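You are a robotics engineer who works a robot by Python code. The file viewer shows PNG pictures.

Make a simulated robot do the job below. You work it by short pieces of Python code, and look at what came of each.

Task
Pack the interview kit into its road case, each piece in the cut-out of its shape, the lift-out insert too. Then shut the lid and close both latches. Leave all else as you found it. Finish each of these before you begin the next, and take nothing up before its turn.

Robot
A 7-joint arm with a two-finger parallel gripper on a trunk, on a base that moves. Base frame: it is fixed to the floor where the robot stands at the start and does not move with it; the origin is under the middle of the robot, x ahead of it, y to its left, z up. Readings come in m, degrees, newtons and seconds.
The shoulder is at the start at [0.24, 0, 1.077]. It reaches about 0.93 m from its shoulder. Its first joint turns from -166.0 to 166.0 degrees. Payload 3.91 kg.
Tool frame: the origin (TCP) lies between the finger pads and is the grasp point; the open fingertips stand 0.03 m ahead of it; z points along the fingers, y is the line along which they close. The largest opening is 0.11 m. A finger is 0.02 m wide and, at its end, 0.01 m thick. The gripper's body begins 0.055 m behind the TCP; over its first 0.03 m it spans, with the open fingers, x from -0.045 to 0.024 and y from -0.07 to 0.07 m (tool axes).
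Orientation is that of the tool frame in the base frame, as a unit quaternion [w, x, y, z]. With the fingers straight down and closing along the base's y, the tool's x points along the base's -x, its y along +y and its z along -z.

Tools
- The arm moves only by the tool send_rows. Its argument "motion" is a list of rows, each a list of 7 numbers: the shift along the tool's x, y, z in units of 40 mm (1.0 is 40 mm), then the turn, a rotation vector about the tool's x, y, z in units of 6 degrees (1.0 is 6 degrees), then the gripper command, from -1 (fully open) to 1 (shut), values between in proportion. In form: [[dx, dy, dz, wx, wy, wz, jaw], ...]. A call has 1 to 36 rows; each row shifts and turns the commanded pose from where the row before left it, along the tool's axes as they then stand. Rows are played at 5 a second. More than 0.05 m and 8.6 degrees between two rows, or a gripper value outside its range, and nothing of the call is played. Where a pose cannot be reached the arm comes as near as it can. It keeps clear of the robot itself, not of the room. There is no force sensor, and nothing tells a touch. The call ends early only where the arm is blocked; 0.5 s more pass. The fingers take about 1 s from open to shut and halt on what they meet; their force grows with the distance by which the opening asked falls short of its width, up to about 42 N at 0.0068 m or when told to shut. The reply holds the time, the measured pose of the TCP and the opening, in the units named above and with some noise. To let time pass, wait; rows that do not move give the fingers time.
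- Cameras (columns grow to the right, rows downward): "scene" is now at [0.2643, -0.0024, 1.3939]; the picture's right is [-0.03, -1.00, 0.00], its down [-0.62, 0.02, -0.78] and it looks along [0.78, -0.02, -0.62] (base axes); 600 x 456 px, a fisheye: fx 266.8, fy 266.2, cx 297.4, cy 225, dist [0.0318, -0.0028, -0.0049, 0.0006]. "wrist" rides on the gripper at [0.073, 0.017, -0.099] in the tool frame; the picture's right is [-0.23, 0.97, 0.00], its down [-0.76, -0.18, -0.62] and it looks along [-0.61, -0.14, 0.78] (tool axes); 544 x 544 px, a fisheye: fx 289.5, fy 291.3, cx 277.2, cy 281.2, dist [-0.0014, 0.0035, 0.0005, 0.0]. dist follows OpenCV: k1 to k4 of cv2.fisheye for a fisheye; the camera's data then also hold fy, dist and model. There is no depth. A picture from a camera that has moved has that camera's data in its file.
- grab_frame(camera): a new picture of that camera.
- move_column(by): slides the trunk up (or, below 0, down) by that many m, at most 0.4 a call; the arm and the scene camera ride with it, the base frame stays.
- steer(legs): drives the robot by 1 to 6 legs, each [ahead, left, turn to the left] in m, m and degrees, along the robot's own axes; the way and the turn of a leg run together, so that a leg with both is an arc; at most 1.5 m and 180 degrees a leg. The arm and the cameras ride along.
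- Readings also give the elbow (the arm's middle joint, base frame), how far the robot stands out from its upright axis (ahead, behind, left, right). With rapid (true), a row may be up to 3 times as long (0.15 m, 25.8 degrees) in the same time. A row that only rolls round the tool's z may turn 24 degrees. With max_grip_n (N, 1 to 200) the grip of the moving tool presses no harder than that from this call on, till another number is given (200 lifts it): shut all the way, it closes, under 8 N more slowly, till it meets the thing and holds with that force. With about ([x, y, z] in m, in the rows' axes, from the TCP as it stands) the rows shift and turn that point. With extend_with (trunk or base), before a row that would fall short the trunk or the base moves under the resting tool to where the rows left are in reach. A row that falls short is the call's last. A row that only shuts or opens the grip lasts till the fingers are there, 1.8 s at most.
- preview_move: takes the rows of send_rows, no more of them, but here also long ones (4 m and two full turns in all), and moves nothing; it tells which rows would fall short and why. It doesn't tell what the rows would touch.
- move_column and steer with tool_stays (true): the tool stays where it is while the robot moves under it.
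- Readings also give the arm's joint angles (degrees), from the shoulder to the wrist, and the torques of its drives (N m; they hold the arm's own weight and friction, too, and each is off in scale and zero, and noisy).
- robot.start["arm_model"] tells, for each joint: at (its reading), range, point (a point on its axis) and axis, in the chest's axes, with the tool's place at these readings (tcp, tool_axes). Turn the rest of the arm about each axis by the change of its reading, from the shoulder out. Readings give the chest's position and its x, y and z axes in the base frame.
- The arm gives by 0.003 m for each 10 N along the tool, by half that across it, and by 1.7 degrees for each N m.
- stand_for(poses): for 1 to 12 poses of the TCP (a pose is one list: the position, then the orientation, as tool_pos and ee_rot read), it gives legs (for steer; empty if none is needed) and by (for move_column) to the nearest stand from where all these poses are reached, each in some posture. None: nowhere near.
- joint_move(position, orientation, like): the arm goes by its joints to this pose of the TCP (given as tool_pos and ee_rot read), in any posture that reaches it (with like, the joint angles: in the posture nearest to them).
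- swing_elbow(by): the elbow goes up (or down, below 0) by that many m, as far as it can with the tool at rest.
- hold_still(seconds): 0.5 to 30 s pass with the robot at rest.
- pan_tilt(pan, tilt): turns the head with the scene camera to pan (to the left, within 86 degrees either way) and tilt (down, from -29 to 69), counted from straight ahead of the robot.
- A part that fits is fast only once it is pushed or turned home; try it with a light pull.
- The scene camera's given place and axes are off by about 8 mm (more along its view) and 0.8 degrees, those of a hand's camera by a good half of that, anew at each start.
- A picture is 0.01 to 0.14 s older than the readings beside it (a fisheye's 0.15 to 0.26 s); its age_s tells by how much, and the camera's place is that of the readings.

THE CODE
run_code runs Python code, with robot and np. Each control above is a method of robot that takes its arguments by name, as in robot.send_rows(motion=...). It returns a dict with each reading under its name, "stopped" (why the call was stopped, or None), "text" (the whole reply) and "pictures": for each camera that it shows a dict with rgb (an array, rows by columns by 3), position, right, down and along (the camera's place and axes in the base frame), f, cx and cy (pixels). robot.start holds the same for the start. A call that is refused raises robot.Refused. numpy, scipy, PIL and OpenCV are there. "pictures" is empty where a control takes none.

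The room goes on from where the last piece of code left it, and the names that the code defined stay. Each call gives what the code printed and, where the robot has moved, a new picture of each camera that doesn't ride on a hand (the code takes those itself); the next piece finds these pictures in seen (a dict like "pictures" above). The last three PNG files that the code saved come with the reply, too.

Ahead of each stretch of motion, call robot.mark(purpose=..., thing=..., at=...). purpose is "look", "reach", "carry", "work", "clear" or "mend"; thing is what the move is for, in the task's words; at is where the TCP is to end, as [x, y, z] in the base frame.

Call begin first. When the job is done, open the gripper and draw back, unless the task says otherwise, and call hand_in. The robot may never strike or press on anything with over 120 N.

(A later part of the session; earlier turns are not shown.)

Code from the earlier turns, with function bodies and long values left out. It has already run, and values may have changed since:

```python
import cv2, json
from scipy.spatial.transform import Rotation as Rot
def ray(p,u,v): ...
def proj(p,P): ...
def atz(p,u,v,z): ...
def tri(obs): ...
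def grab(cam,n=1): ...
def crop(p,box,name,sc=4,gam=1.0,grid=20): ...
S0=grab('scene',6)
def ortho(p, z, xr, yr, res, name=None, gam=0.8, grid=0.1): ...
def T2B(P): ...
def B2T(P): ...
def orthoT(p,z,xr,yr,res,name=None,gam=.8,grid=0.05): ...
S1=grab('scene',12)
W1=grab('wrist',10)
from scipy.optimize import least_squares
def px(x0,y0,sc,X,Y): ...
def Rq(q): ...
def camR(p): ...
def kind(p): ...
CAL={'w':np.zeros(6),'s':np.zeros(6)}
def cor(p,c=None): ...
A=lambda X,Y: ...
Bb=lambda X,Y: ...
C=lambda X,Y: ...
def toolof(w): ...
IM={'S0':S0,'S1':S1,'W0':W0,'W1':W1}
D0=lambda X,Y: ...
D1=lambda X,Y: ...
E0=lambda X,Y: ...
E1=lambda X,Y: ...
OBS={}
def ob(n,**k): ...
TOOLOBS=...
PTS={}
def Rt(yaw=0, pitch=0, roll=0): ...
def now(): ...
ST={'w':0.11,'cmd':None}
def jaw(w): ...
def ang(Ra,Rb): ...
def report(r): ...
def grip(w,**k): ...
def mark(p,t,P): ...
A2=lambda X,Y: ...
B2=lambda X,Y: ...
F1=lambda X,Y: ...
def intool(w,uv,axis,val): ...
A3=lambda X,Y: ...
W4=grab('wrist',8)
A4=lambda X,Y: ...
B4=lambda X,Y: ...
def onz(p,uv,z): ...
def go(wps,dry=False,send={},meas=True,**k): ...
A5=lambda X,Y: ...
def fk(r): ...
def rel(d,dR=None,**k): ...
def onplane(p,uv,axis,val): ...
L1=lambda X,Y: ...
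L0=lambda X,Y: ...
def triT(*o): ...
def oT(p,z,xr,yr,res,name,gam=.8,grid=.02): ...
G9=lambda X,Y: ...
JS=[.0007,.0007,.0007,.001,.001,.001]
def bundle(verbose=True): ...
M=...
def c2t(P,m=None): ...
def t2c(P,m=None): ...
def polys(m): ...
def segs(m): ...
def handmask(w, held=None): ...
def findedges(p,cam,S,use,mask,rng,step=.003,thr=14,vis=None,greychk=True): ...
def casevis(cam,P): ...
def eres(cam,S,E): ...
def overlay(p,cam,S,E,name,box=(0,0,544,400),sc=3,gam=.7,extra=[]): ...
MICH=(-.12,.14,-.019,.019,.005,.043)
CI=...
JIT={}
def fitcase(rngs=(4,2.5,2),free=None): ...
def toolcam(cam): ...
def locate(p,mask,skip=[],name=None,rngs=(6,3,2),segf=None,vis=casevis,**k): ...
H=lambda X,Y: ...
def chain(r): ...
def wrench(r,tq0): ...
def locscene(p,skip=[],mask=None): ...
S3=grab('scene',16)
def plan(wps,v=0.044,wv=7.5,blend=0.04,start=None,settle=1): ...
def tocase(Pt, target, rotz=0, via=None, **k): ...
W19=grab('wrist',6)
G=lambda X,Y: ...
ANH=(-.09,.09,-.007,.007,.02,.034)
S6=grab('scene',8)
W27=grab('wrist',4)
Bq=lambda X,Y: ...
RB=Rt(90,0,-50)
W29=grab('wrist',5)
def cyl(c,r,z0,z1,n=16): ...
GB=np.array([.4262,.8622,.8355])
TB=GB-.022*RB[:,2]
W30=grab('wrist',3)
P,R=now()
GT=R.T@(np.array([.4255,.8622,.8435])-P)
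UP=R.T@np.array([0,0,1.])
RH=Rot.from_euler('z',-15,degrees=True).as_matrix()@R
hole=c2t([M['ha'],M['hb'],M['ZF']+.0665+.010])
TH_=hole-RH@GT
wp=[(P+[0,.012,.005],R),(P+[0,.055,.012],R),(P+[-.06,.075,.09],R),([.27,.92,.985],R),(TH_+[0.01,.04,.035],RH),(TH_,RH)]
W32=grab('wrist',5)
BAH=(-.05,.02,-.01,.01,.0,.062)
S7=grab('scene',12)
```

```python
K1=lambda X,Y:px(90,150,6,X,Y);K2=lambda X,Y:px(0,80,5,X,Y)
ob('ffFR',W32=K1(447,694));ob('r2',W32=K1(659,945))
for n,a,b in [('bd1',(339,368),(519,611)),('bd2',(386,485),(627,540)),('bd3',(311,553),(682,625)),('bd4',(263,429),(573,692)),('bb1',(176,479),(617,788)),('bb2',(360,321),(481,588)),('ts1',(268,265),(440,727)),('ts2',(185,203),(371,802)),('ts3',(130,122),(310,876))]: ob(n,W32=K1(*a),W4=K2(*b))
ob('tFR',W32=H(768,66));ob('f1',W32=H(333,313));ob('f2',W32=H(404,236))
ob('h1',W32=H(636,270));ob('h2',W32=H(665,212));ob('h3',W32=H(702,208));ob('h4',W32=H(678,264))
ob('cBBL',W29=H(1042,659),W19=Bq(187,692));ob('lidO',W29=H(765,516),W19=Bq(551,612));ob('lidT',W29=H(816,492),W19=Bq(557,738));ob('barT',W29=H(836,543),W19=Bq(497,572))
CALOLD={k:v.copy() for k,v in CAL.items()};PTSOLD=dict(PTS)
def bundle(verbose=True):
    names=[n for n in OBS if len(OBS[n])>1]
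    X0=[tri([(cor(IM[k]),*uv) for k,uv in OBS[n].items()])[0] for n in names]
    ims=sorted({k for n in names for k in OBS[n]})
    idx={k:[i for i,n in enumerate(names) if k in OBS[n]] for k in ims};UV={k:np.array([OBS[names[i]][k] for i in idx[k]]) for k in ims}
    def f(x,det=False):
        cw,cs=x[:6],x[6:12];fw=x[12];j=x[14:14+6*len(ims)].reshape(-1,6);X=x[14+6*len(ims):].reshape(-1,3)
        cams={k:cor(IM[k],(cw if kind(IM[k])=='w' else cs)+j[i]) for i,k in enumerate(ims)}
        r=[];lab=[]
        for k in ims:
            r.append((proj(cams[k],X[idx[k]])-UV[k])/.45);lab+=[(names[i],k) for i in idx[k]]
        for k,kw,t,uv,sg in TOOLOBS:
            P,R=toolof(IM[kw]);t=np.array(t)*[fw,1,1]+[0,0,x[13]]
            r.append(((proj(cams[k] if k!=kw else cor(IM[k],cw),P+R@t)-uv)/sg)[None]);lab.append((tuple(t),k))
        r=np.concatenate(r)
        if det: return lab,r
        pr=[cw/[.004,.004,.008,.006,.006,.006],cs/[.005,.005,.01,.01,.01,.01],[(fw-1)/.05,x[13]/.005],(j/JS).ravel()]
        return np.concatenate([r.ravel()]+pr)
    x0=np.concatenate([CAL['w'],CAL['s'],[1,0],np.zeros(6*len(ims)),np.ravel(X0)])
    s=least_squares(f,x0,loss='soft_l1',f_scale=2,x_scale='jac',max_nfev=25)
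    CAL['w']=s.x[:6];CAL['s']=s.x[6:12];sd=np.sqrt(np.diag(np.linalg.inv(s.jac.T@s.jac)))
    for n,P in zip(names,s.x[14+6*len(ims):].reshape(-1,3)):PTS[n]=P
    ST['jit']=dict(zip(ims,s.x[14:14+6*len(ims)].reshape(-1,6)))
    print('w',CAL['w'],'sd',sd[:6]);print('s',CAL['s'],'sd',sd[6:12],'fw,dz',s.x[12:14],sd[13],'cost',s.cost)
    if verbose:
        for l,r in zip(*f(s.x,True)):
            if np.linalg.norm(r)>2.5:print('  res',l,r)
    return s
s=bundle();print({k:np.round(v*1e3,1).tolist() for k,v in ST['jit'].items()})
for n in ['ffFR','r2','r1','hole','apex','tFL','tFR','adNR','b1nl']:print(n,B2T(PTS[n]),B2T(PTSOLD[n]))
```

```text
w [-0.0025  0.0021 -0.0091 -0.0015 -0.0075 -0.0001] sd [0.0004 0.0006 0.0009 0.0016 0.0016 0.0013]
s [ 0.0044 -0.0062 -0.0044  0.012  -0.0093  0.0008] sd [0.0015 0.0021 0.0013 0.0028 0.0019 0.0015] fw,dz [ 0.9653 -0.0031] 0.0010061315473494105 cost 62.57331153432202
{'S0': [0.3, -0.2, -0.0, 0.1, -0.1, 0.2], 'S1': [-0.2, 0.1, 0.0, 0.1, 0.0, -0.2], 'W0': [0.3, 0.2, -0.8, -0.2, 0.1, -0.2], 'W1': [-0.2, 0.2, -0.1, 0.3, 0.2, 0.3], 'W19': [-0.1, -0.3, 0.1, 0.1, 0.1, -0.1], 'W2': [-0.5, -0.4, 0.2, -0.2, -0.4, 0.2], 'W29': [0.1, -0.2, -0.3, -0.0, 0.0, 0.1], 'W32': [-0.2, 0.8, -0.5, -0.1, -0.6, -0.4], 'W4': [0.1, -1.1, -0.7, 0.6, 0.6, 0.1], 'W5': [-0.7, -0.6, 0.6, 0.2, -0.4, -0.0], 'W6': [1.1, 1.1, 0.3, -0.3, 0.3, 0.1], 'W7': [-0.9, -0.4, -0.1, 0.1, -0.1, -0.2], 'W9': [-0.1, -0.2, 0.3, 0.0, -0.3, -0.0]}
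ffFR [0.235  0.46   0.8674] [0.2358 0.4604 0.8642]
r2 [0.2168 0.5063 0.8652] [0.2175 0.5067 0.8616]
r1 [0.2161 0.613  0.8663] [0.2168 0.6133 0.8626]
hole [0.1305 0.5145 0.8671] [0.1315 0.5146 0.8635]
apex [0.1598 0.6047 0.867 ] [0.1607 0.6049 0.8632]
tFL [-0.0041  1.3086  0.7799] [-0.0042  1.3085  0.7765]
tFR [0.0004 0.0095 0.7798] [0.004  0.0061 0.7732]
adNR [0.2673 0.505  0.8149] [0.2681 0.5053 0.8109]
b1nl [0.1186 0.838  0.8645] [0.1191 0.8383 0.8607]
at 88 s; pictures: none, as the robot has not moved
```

```python
ZT=.780;TIP=.030;M['ZF']+=.0036;M['ZL']+=.0036;JIT.clear()
def casevis(cam,P):
    o=B2T(cam['position']);q=B2T(P)
    x=q+(o-q)*(.8865-q[2])/(o[2]-q[2])
    if not(.09<x[0]<.372 and .460<x[1]<.862):return False
    if q[2]<.85:
        x=q+(o-q)*(.867-q[2])/(o[2]-q[2])
        if x[0]<.240:return False
    return True
def locate(p,mask,skip=[],name=None,rngs=(6,3,2),segf=None,vis=None,**k):
    S,N=(segf or (lambda:segs(M)))();j=np.zeros(6)
    for rng in rngs:
        E=findedges(p,cor(p,CAL['w']+j),S,[n not in skip for n in N],mask,rng,vis=vis or casevis)
        s=least_squares(lambda j:np.concatenate([eres(cor(p,CAL['w']+j),S,E)/.6,j/[.001,.001,.001,.0015,.0015,.0015]]),j,loss='cauchy',f_scale=1.5,x_scale=.001);j=s.x
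    cam=cor(p,CAL['w']+j);r=eres(cam,S,E);P,R=toolcam(cam)
    print('locate n',len(E),'mad %.2f'%np.median(abs(r)),'jit',np.round(j*1e3,1),'tool(case)',t2c(P),'rot',np.round(np.degrees(Rot.from_matrix(R@Rt(M['yaw']).T).as_euler('zyx')),2))
    if name:overlay(p,cam,S,E,name,**k)
    return P,R,cam
def handmask(w,held=None):
    mk=np.zeros((544,544),np.uint8)
    cv2.fillPoly(mk,[np.array([(104,345),(300,322),(470,290),(505,348),(544,420),(544,544),(60,544),(66,460),(86,398)])],1)
    P,R=toolof(W1);c=cor(W1)
    def box(x0,x1,y0,y1,z0,z1):
        g=np.array([[x,y,z] for x in np.linspace(x0,x1,7) for y in np.linspace(y0,y1,4) for z in np.linspace(z0,z1,4)])
        cv2.fillPoly(mk,[cv2.convexHull(proj(c,P+g@R.T).round().astype(np.int32))],1)
    box(-.011,.011,w/2,w/2+.015,-.058,.028);box(-.011,.011,-w/2-.015,-w/2,-.058,.028)
    if held is not None: box(*held)
    mk=cv2.dilate(mk,np.ones((7,7),np.uint8))
    yy,xx=np.mgrid[:544,:544];mk[np.hypot(xx-277,yy-281)>318]=1;mk[:4]=1;mk[-4:]=1;mk[:,:4]=1;mk[:,-4:]=1
    return mk
CI['W22']=(handmask(.0123,ANH),['ad','m1','m2']);CI['W27']=(handmask(.0123,ANH),['ad','m1','m2','an2']);CI['W13']=(handmask(.043,MICH),['ad','m1'])
cwb=CAL['w'].copy();S,E=fitcase((3,2));CAL['w']=CAL['w']
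# hole and triangle from scene pictures
for nm,p,sk in(('S1',S1,[]),('S3',S3,['m1','ad']),('S6',S6,['m1','m2','ad','an2','fb'])):
    cs,S_,E_=locscene(p,sk+['hole','tri']);S_,N_=segs(M);E_=findedges(p,cs,S_,[n in('hole','tri') for n in N_],None,1.5,step=.002,vis=casevis)
    ks=['ha','hb','hr','tA','tB','t0','tw']
    x=least_squares(lambda x:np.concatenate([eres(cs,segs({**M,**dict(zip(ks,x))})[0],E_)/.3,(x-[M[k] for k in ks])/.004]),[M[k] for k in ks],loss='cauchy',x_scale=.001).x;print(nm,dict(zip(ks,np.round(x,4))))
```

```text
W1 594 mad 0.17 [-0.   0.3  0.1  0.3  0.4  0.1]
W2 188 mad 0.11 [-0.  -0.4  0.   0.8  0.4  0.2]
W4 496 mad 0.07 [ 0.5 -0.8 -0.5  0.4  0.7  0.9]
W5 281 mad 0.06 [-0.2 -0.8  1.7 -1.2  0.1  0.3]
W7 222 mad 0.07 [-0.2 -0.1  0.6  0.6  0.1 -1.3]
W11 302 mad 0.15 [-0.5  1.  -0.1 -0.5 -1.4  0.3]
W22 178 mad 0.16 [-0.3  0.1 -0.7  0.1 -0.4  0.6]
W27 157 mad 0.13 [ 0.5  1.2 -1.8 -0.3  0.4 -1.2]
W13 258 mad 0.13 [-0.5 -0.   0.3 -0.3 -0.6 -0.7]
{'yaw': 0.2471, 'ZF': 0.8655, 'ZL': 0.8148, 'ad0': 0.2667, 'ad1': 0.3398, 'adb0': 0.5051, 'adb1': 0.5548, 'm1': 0.2743, 'm2': 0.3327, 'wb': 0.0197, 'wh': 0.0262, 'mb0': 0.5725, 'mb1': 0.83, 'm1s': 0.7705, 'm2s': 0.6305, 'an1': 0.1762, 'an2': 0.2082, 'anw': 0.0083, 'anb0': 0.6681, 'anb1': 0.8412, 'ba': 0.1283, 'baw': 0.0098, 'bb': 0.8245, 'bp': 0.046, 'bbw': 0.0144, 'tx0': 0.1759, 'tx1': 0.2167, 'txb0': 0.5067, 'txb1': 0.6132, 'tA': 0.16, 'tB': 0.6055, 't0': 0.0995, 'tw': 0.035, 'ha': 0.1315, 'hb': 0.516, 'hr': 0.0108, 'fb': 0.2343} [-0.003   0.002  -0.0093 -0.0009 -0.0064  0.0001]
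530 0.16812068709628042 [-0.0009  0.0026 -0.0006  0.0029  0.0003 -0.0031]
S1 {'ha': np.float64(0.1303), 'hb': np.float64(0.5141), 'hr': np.float64(0.0108), 'tA': np.float64(0.1606), 'tB': np.float64(0.6045), 't0': np.float64(0.0997), 'tw': np.float64(0.0354)}
405 0.1870850693579398 [-0.0011  0.0008  0.0009 -0.0009  0.0012 -0.0002]
S3 {'ha': np.float64(0.1303), 'hb': np.float64(0.5143), 'hr': np.float64(0.0108), 'tA': np.float64(0.1602), 'tB': np.float64(0.6046), 't0': np.float64(0.0998), 'tw': np.float64(0.0355)}
206 0.16254960446636296 [-0.0004  0.002   0.0012  0.0002 -0.0009 -0.0033]
S6 {'ha': np.float64(0.1306), 'hb': np.float64(0.5141), 'hr': np.float64(0.0105), 'tA': np.float64(0.1605), 'tB': np.float64(0.6045), 't0': np.float64(0.0947), 'tw': np.float64(0.0387)}
at 88 s; pictures: none, as the robot has not moved
```

```python
M.update(ha=.1304,hb=.5142,hr=.011,tA=.1604,tB=.6045,t0=.0998,tw=.0354)
S_,N_=segs(M)
known=[(K1(447,694),onz(W4,A4(92,872),0)) ]
c4=cor(W4,CAL['w']+JIT['W4'])
L=[(K1(447,694),atz(c4,*A4(92,872),M['ZF'])),(K1(659,945),T2B(c2t([M['tx1'],M['txb0'],M['ZF']])))]
def pnp(p,L,extra=None):
    f=lambda j:np.concatenate([((proj(cor(p,CAL['w']+j),np.array([l[1] for l in L]))-[l[0] for l in L])/.4).ravel(),j/[.001,.001,.001,.0015,.0015,.0015]])
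    s=least_squares(f,np.zeros(6),x_scale=.001);print('jit',np.round(s.x*1e3,1),'res',np.round(s.fun[:-6],1));return cor(p,CAL['w']+s.x)
cam=pnp(W32,L);Pt,Rtt=toolcam(cam);print(Pt,now()[0])
bt=triT((W19,Bq(497,572)),(W29,H(836,543)))[0];print('top on table',bt)
hgt=bt[2]-.8468
P_,R_=toolof(W32);c=cor(W32);d=R_.T@ray(c,*K1(1147,568));o=R_.T@(c['position']-P_)
GT=o+d*(hgt-o@UP)/(d@UP);print('top in tool',GT);BL=bt[2]-ZT
top=Pt+Rtt@GT;foot=Pt+Rtt@(GT-UP*BL);print('top',t2c(top),'foot',t2c(foot),'hole',M['ha'],M['hb'])
overlay(W32,cam,np.concatenate([cyl(top,.0094,top[2],top[2]),cyl(foot,.0094,foot[2],foot[2])]),None,'a.png',box=(230,200,340,310),sc=8,extra=[cyl(c2t([M['ha'],M['hb'],0]),.011,M['ZF'],M['ZF'])])
cs,S_,E_=locscene(S7,['m1','m2','ad','an1','an2','fb','hole'])
overlay(S7,cs,cyl(foot,.0094,foot[2],top[2]),None,'b.png',box=(455,250,510,295),sc=16,gam=.6,extra=[cyl(c2t([M['ha'],M['hb'],0]),.011,M['ZF'],M['ZF'])])
```

```text
jit [-0.1  1.3 -0.2 -0.7  0.1  0.4] res [ 1.3 -1.2 -1.2  1.6]
[0.1391 0.5301 0.9433] [0.1384 0.5288 0.9433]
top on table [0.4259 0.8632 0.8457]
top in tool [ 0.0076 -0.0007  0.0108]
top [0.1358 0.5176 0.9422] foot [0.1359 0.5176 0.8765] hole 0.1304 0.5142
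107 0.12795858089758744 [ 0.      0.0006  0.0002 -0.0001 -0.0005  0.0016]
at 88 s; pictures: a.png, b.png
```

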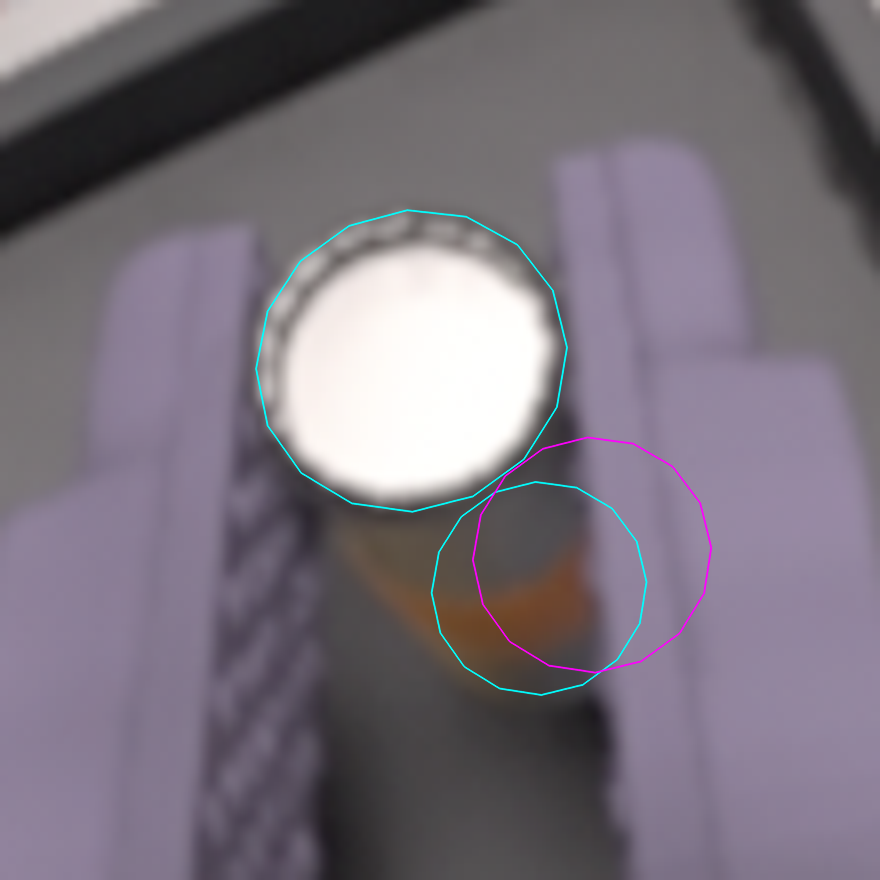

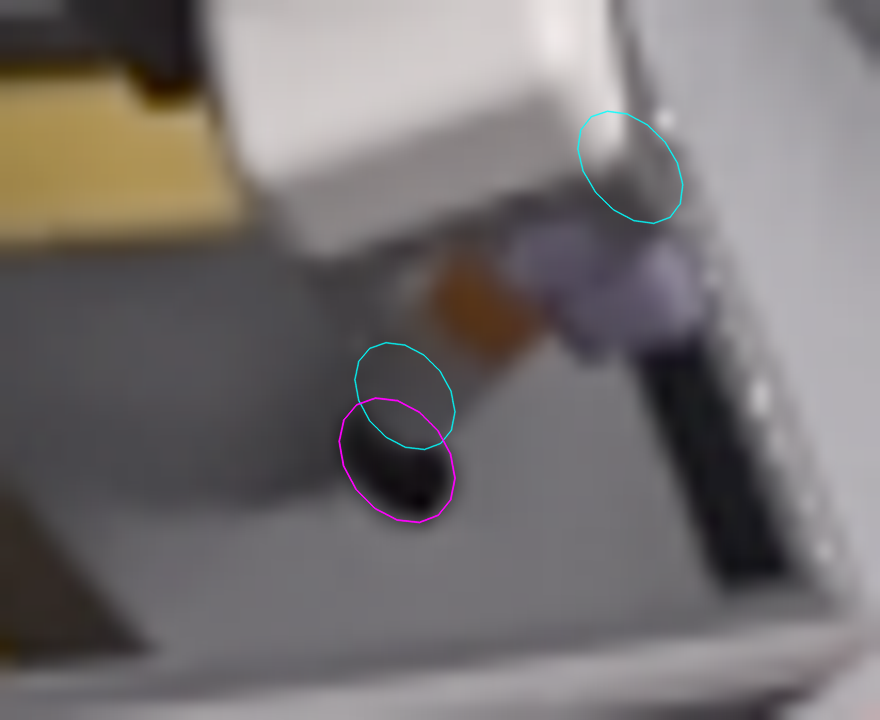

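```python
mark('carry','barrel adapter',[0.133,0.526,0.89])
rel([-.0057,-.004,-.008],v=.008)
W33=grab('wrist',5);IM['W33']=W33;S8=grab('scene',12)
crop(W33,(150,200,340,340),'a.png',7,.6,10);
cs,S_,E_=locscene(S8,['m1','m2','ad','an1','an2','fb','hole'])
Pn,Rn=now();foot=Pn+Rn@(GT-UP*BL);print(t2c(foot))
overlay(S8,cs,cyl(foot,.0094,foot[2],foot[2]+BL),None,'b.png',box=(455,250,510,295),sc=16,gam=.6,extra=[cyl(c2t([M['ha'],M['hb'],0]),.011,M['ZF'],M['ZF'])])
```

```text
t 89.1 stop None T [0.1323 0.5253 0.9366] w 0.0183 err mm [-0.4  0.5  1.3] deg [ 0.09 -0.08  0.02]
  q [-17.8, 84.7, 88.9, 122.2, 94.0, 44.0, 0.1] tq [1.57, 15.99, -12.26, 1.6, 0.2, -1.49, -0.16] elb [0.2278 1.0341 1.0452] chest z 1.079
109 0.13703050616579654 [ 0.0002  0.0009  0.0008 -0.0006 -0.0015 -0.0012]
[0.1292 0.513  0.8697]
at 89 s; pictures: scene, a.png, b.png
```

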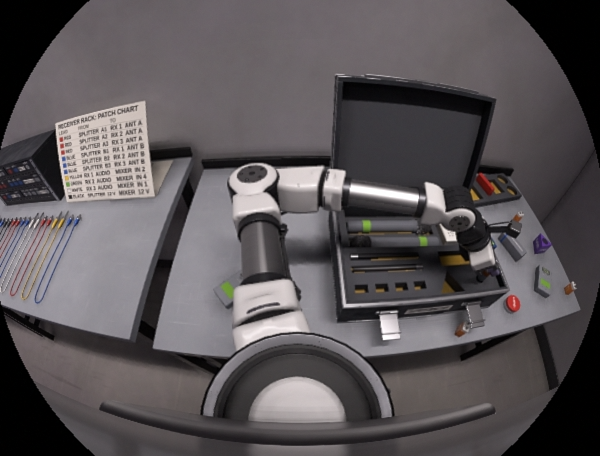

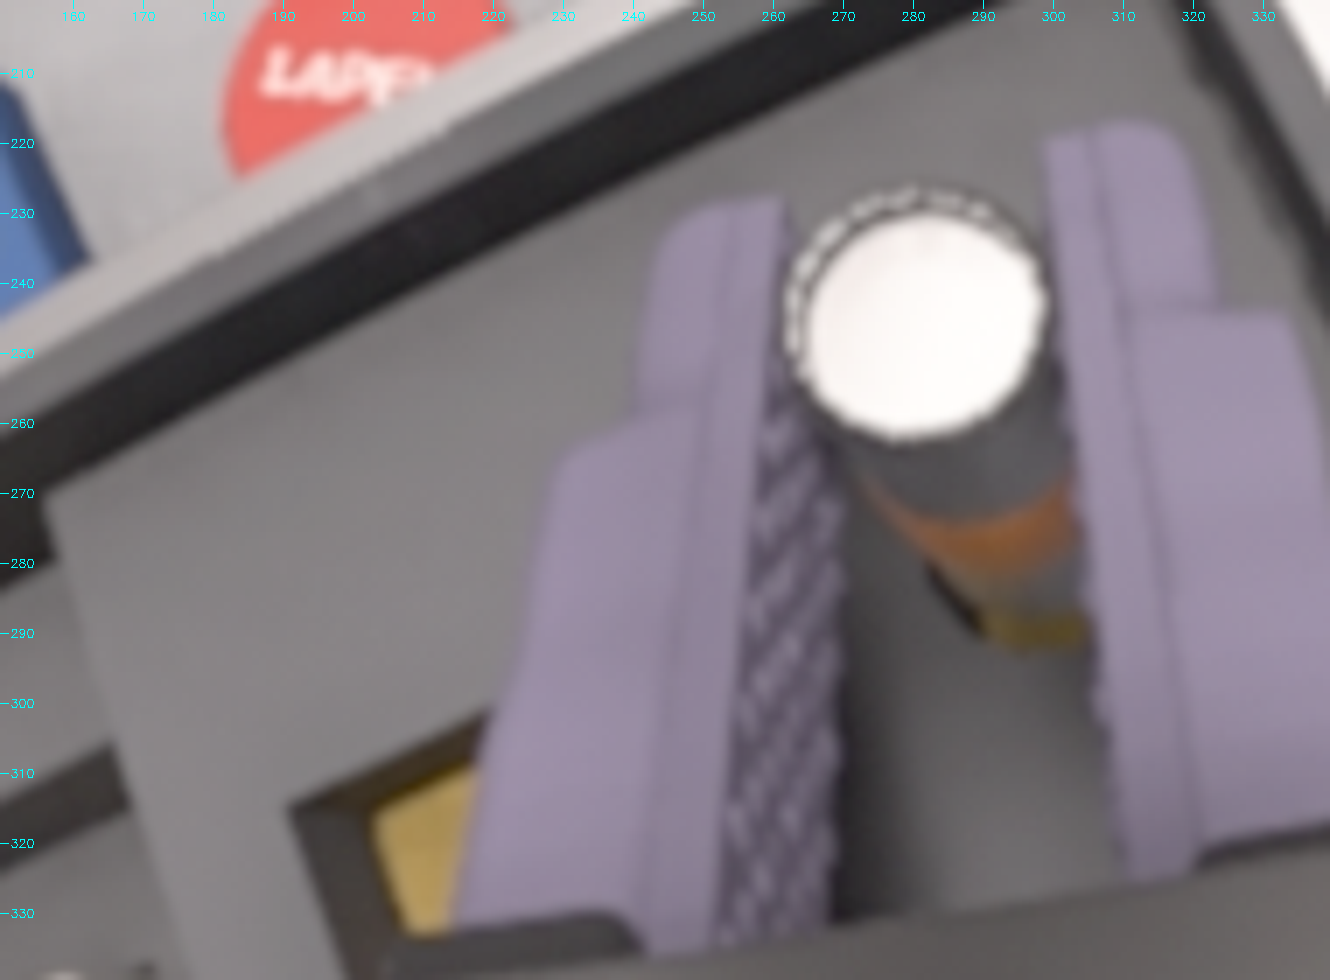

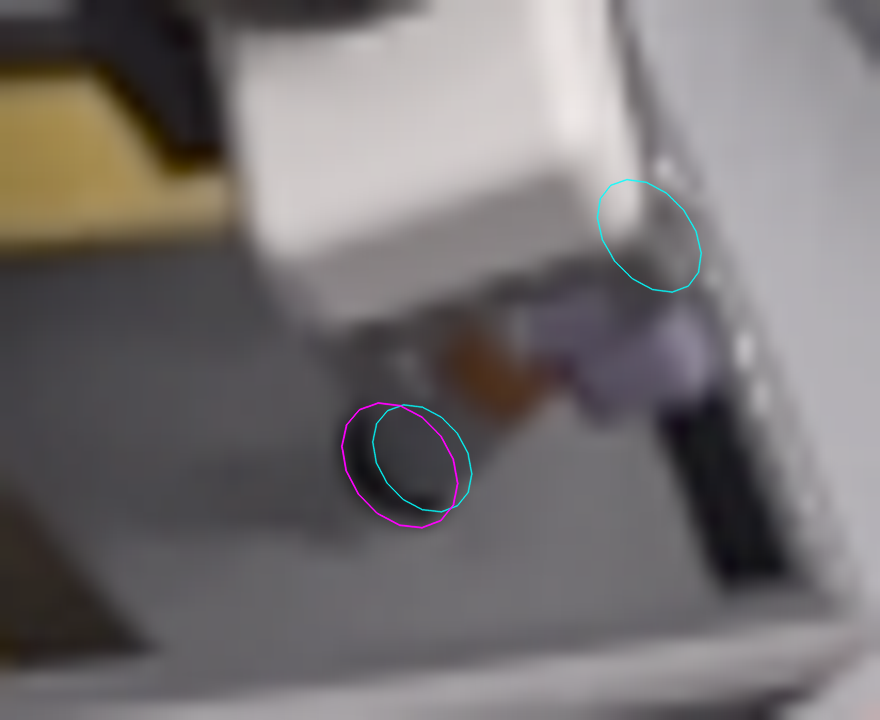

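```python
r=rel([0,0,-.039],v=.012)
W34=grab('wrist',4);crop(W34,(150,170,360,340),'a.png',6,.6,10);
```

```text
t 90.6 stop None T [0.134  0.5253 0.8966] w 0.0183 err mm [ 1.7  0.  -1. ] deg [-0.03  0.04  0.08]
  q [-18.1, 81.6, 93.5, 121.5, 98.3, 41.5, 1.1] tq [1.54, 16.3, -12.42, 2.61, 0.17, -1.42, -0.14] elb [0.222  1.038  1.0245] chest z 1.079
at 91 s; pictures: scene, a.png
```

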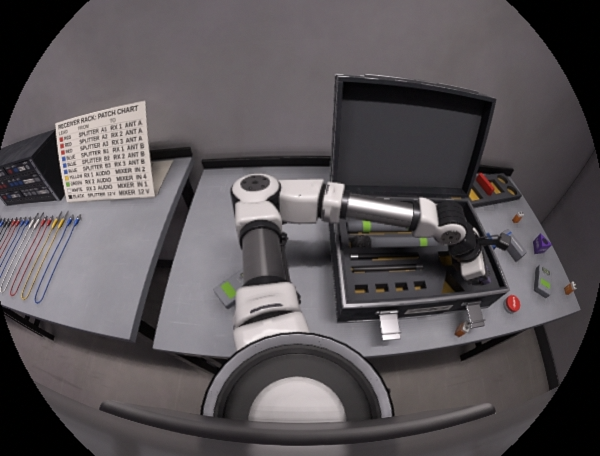

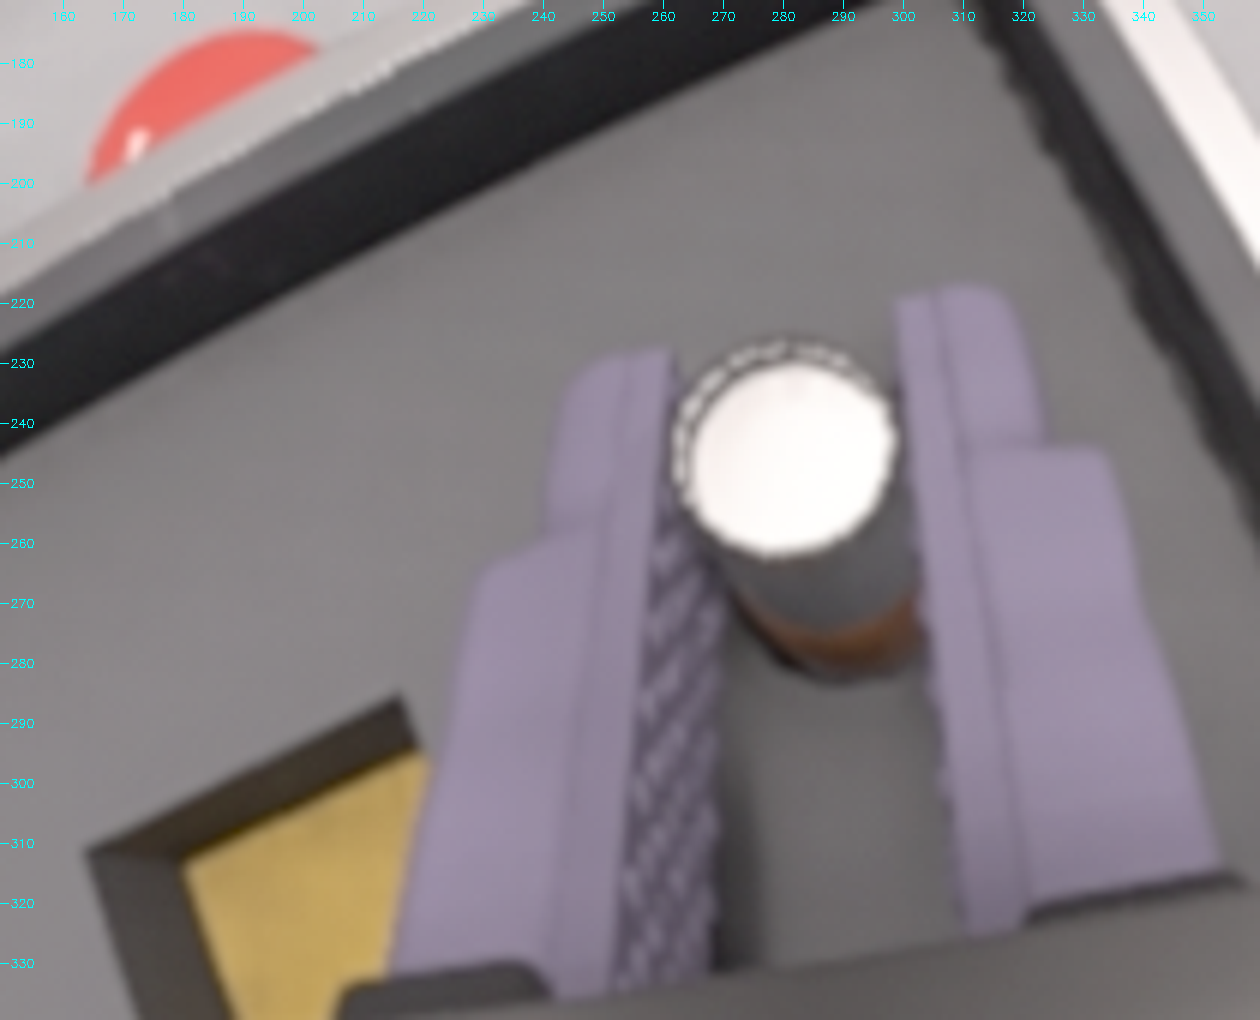

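```python
mark('clear','barrel adapter',[0.134,0.525,0.897])
grip(0.032)
W35=grab('wrist',4);crop(W35,(200,190,360,320),'a.png',5,.6,10);
S9=grab('scene',16);IM['S9']=S9
crop(S9,(440,295,500,345),'b.png',16,.8,10);crop(S1,(375,285,430,335),'c.png',16,.8,10);
```

```text
t 91.6 stop None T [0.1341 0.5253 0.8966] w 0.0323 err mm [ 1.8 -0.  -1. ] deg [-0.03  0.04  0.08]
  q [-18.1, 81.6, 93.5, 121.5, 98.3, 41.5, 1.1] tq [1.6, 16.07, -12.22, 2.45, 0.14, -1.27, -0.15] elb [0.222  1.038  1.0245] chest z 1.079
at 92 s; pictures: scene, a.png, b.png, c.png
```

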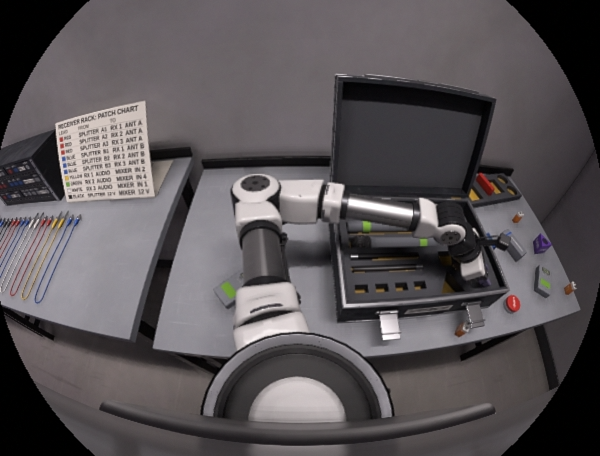

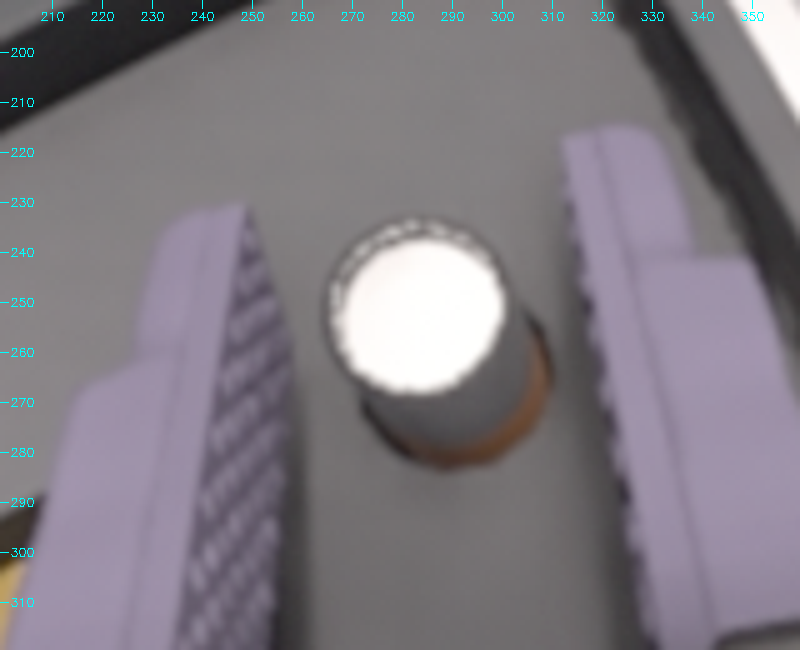

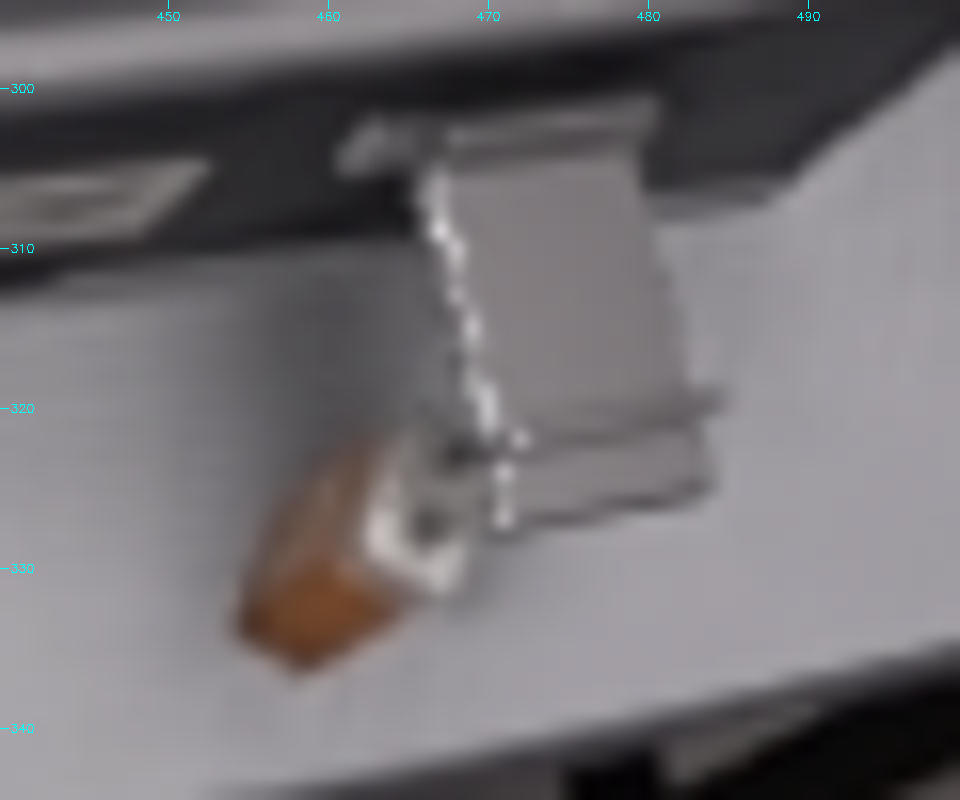

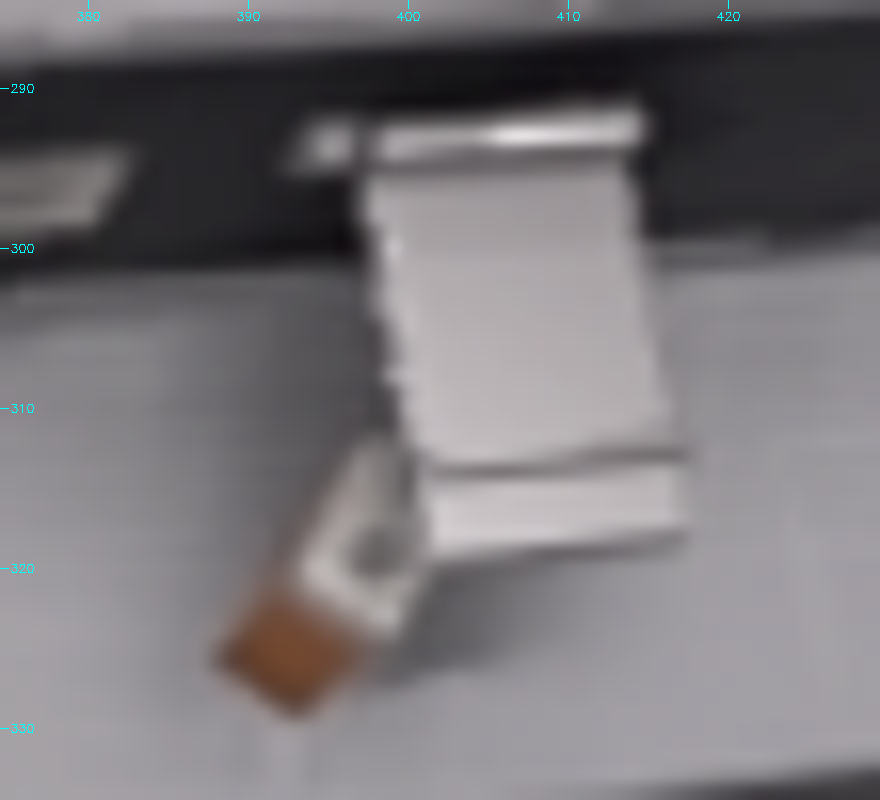

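```python
Q9=lambda X,Y:px(440,295,16,X,Y);Q1=lambda X,Y:px(375,285,16,X,Y)
c9,_,_=locscene(S9,['m1','m2','ad','an1','an2','fb','hole','tri']);c1,_,_=locscene(S1);c0,_,_=locscene(S0,['b1','b2'])
for n,a,b,z in [('base near',(300,682),(297,722),.78),('base left',(230,630),(210,660),.78),('top near',(445,600),(392,642),.826),('top left',(365,550),(297,575),.826),('top far',(405,425),(375,432),.826),('latchL',(507,537),(428,560),.85),('latchR',(718,492),(688,540),.85),('hingeR',(660,110),(648,120),.86)]:
    print(n,triT((c9,Q9(*a)),(c1,Q1(*b))),onz(c9,Q9(*a),z),onz(c1,Q1(*b),z))
print('latch R tip',triT((c0,E0(808,852)),(c1,Q1(688,540)),(c9,Q9(718,492))))
print('latch hinge',triT((c0,E0(805,703)),(c1,Q1(648,120)),(c9,Q9(660,110))))
```

```text
95 0.14469661636794207 [ 0.0004  0.0003  0.0004  0.     -0.0007  0.0043]
572 0.15373374700367937 [-0.0009  0.0028 -0.0004  0.0031  0.0004 -0.0031]
409 0.1778733150063883 [-0.0013 -0.0004  0.0011 -0.0003  0.0021 -0.0022]
base near (array([0.0143, 0.564 , 0.7766]), [[0.0, -0.3], [-0.1, 0.3]]) [0.013  0.5665 0.78  ] [0.014 0.565 0.78 ]
base left (array([0.0235, 0.578 , 0.7819]), [[0.0, -0.3], [-0.1, 0.3]]) [0.0233 0.5771 0.78  ] [0.0248 0.5771 0.78  ]
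top near (array([0.0128, 0.5645, 0.8213]), [[0.0, -0.0], [-0.0, 0.0]]) [0.0118 0.5678 0.826 ] [0.0115 0.5663 0.826 ]
top left (array([0.0225, 0.5781, 0.8241]), [[0.0, -0.2], [-0.0, 0.2]]) [0.0215 0.5796 0.826 ] [0.0224 0.5786 0.826 ]
top far (array([0.0429, 0.5617, 0.8199]), [[0.1, -0.7], [-0.2, 0.8]]) [0.0395 0.5669 0.826 ] [0.0427 0.5634 0.826 ]
latchL (array([0.016 , 0.5671, 0.845 ]), [[0.1, -0.4], [-0.1, 0.4]]) [0.0139 0.5711 0.85  ] [0.0153 0.5688 0.85  ]
latchR (array([0.0152, 0.5294, 0.8477]), [[0.0, -0.1], [-0.0, 0.1]]) [0.0145 0.5313 0.85  ] [0.0146 0.5305 0.85  ]
hingeR (array([0.0732, 0.5271, 0.858 ]), [[0.1, -0.4], [-0.1, 0.4]]) [0.0716 0.5292 0.86  ] [0.0732 0.5277 0.86  ]
latch R tip (array([0.0156, 0.5289, 0.8473]), [[-0.1, 0.2], [0.1, -0.0], [0.0, -0.2]])
latch hinge (array([0.0727, 0.5278, 0.8591]), [[0.0, -0.1], [-0.2, 0.4], [0.1, -0.3]])
at 92 s; pictures: none, as the robot has not moved
```

```python
c27=cor(W27,CAL['w']+JIT['W27']);a=onz(c27,H(1139,586),M['ZF']);print('slot corner',a,'floor',onplane(c27,H(1102,540),0,a[0]),onplane(c27,H(1102,540),1,a[1]))
def Rlean(psi,th):
    # yaw psi, then fingers leaned by th toward the tool's +x side
    return Rt(psi)@Rot.from_euler('y',th,degrees=True).as_matrix()
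def handpts(w):
    g=lambda x0,x1,y0,y1,z0,z1,n=.002:np.array(np.meshgrid(np.linspace(x0,x1,int((x1-x0)/n)+2),np.linspace(y0,y1,int((y1-y0)/n)+2),np.linspace(z0,z1,int((z1-z0)/n)+2))).reshape(3,-1).T
    L=[]
    for s in(1,-1):
        L+=[g(-.01,.01,w/2,w/2+.01,0,.03)*[1,s,1],g(-.01,.01,w/2,w/2+.015,-.058,0,.003)*[1,s,1]]
    L+=[g(-.045,.024,-.055,.055,-.105,-.055,.005),g(.055,.097,-.003,.037,-.13,-.09,.007),g(-.045,.045,-.045,.045,-.26,-.105,.012)]
    return np.concatenate(L)
def clear(P,R,w,lo,hi,Rb=np.eye(3),c=np.zeros(3)):
    X=(handpts(w)@R.T+P-c)@Rb;return np.linalg.norm(np.maximum(np.maximum(np.array(lo)-X,X-np.array(hi)),0),axis=1).min()
cb=np.array([.0275,.564,.815]);e=np.array([-.8,.6,0])
for th in(30,35,40):
  for s in(.003,.006):
    R=Rlean(143,th);P=cb+s*e-.022*R[:,2]
    print(th,s,[round(clear(P,R,w,[.014,.528,.843],[.08,.569,.862]),4) for w in(.016,.03)],'tip low',(handpts(.016)@R.T+P)[:,2].min())
R=Rlean(143,35);PA=cb+.004*e-.022*R[:,2];P,R0_=now()
wp=[(P+[0,.01,.045],R0_,.032),(PA+.05*e+[0,0,.11],R),(PA+.025*e+[0,0,.035],R),(PA,R)]
go(wp,dry=True)
go([(PA+.04*e+[0,0,.13],R),([.128,.84,.95],Rlean(90.3,35)),([.128,.84,.895],Rlean(90.3,35))],dry=True)
```

```text
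slot corner [0.1183 0.7464 0.8655] floor [0.1183 0.7466 0.8384] [0.1184 0.7464 0.839 ]
30 0.003 [np.float64(0.0), np.float64(0.0017)] tip low 0.8030717967697244
30 0.006 [np.float64(0.0003), np.float64(0.0036)] tip low 0.8030717967697244
35 0.003 [np.float64(0.0), np.float64(0.0034)] tip low 0.8027110192821776
35 0.006 [np.float64(0.0021), np.float64(0.0055)] tip low 0.8027110192821776
40 0.003 [np.float64(0.0019), np.float64(0.0052)] tip low 0.8024437683581827
40 0.006 [np.float64(0.0037), np.float64(0.0072)] tip low 0.8024437683581827
17 every row is in reach
21 would fall short: row 11, 12, 13, 14, 15, 16, 17, 18 (row 11: joint 4 at its end (1 is at the shoulder); short by 0.022 m and 5.0 degrees; the last pose is in reach with the trunk moved by -0.15 m; with extend_with the robot looks for a place from which the rows are in reach)
at 92 s; pictures: scene
```

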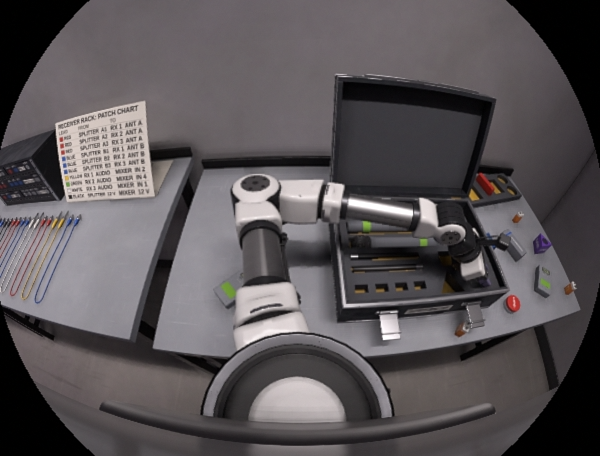

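```python
RA=Rlean(143,40);PA=cb+.005*e-.022*RA[:,2];P,R0_=now()
go([(PA+.04*e+[0,0,.13],RA),([.128,.70,.95],Rlean(90.3,40)),([.128,.70,.895],Rlean(90.3,40))],dry=True)
wp=[(P+[0,.01,.05],R0_,.032),(PA+.035*e+[0,0,.115],RA),(PA+.025*e+[0,0,.035],RA)]
mark('reach','battery in front of the case',PA)
go(wp,blend=.025)
W36=grab('wrist',5);IM['W36']=W36
def boxs(c,yaw,L,Wd,z0,z1):
    a=np.radians(yaw);ex=np.array([np.cos(a),np.sin(a)]);ey=np.array([-ex[1],ex[0]]);p=[np.array(c[:2])+sx*L/2*ex+sy*Wd/2*ey for sx,sy in((-1,-1),(1,-1),(1,1),(-1,1))];S=[]
    for i in range(4):
        S+=[[[*p[i],z1],[*p[(i+1)%4],z1]],[[*p[i],z0],[*p[(i+1)%4],z0]],[[*p[i],z0],[*p[i],z1]]]
    return T2B(np.array(S))
overlay(W36,cor(W36),boxs(cb,-37,.025,.016,.78,.823),None,'a.png',box=(140,60,400,320),sc=5,extra=[boxs([.045,.5485],0,.06,.039,.846,.848)])
```

```text
21 would fall short: row 11, 12, 13, 14, 15, 16, 17, 18 (row 11: joint 4 at its end (1 is at the shoulder); short by 0.017 m and 6.0 degrees; another posture of the arm reaches the last pose; with extend_with the robot looks for a place from which the rows are in reach)
t 95.1 stop None T [-0.0096  0.592   0.8663] w 0.0323 err mm [-1.8  1.5 -0.5] deg [-0.32 -0.19 -0.21]
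  q [18.8, 99.7, 105.4, 143.2, 128.9, 97.6, -127.9] tq [1.43, 14.94, -9.39, 1.28, 0.63, 0.66, -0.2] elb [0.202  0.8091 1.1299] chest z 1.079
at 95 s; pictures: scene, a.png
```

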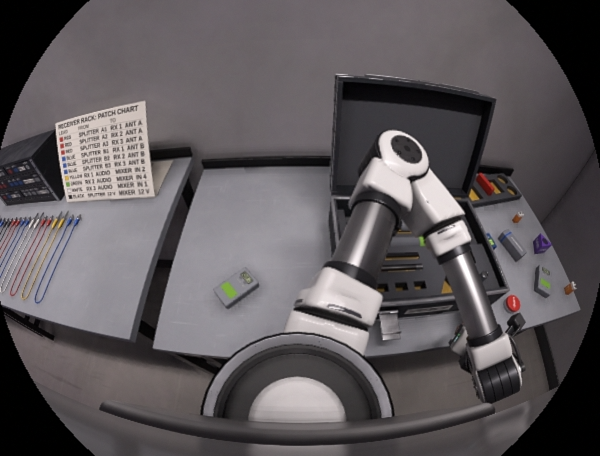

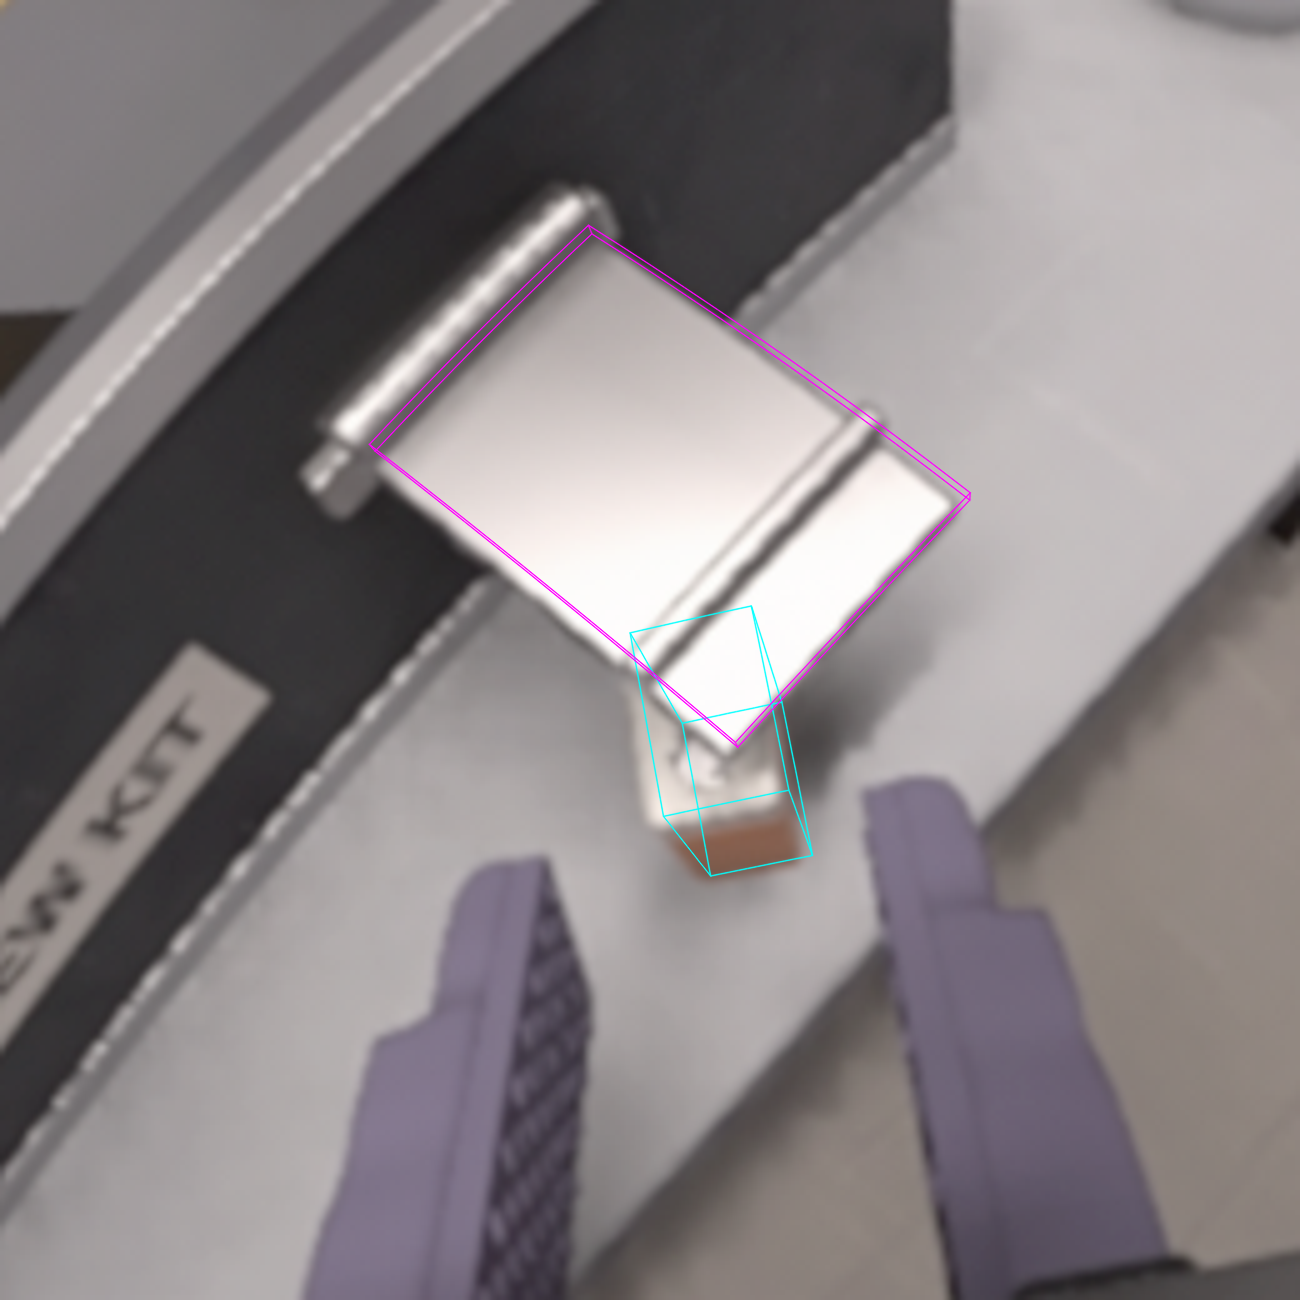

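```python
U=lambda X,Y:px(140,60,5,X,Y)
a,b=onz(W36,U(648,831),.824),onz(W36,U(791,809),.824);print(a,b,np.linalg.norm(a-b),np.degrees(np.arctan2(*(a-b)[[1,0]])))
a2,b2=onz(W36,U(705,882),.78),onz(W36,U(803,862),.78);print(a2,b2,np.linalg.norm(a2-b2))
print(onz(W36,U(731,757),.847),onz(W36,U(632,690),.824))
cb=(a+b)/2-.0125*e;cb[2]=.8145;PA=cb+.005*e-.022*RA[:,2];print(cb)
go([(PA+.012*e+[0,0,.008],RA),(PA,RA)],v=.016,blend=.01)
W37=grab('wrist',4)
overlay(W37,cor(W37),boxs(cb,-37,.025,.016,.78,.824),None,'a.png',box=(190,130,370,310),sc=6)
```

```text
[0.0222 0.5806 0.824 ] [0.0106 0.5668 0.824 ] 0.017988320771843806 49.90616353214415
[0.0223 0.5792 0.78  ] [0.013  0.5669 0.78  ] 0.015408391531304473
[0.0145 0.5694 0.847 ] [0.0363 0.5685 0.824 ]
[0.0264 0.5662 0.8145]
t 96.2 stop None T [0.0112 0.578  0.8311] w 0.0323 err mm [ 0.1  0.3 -0.2] deg [0.22 0.17 0.  ]
  q [17.9, 97.5, 110.9, 138.9, 134.3, 93.1, -125.6] tq [1.14, 15.42, -9.77, 2.21, 0.74, 0.43, -0.16] elb [0.2041 0.8178 1.114 ] chest z 1.079
at 96 s; pictures: scene, a.png
```

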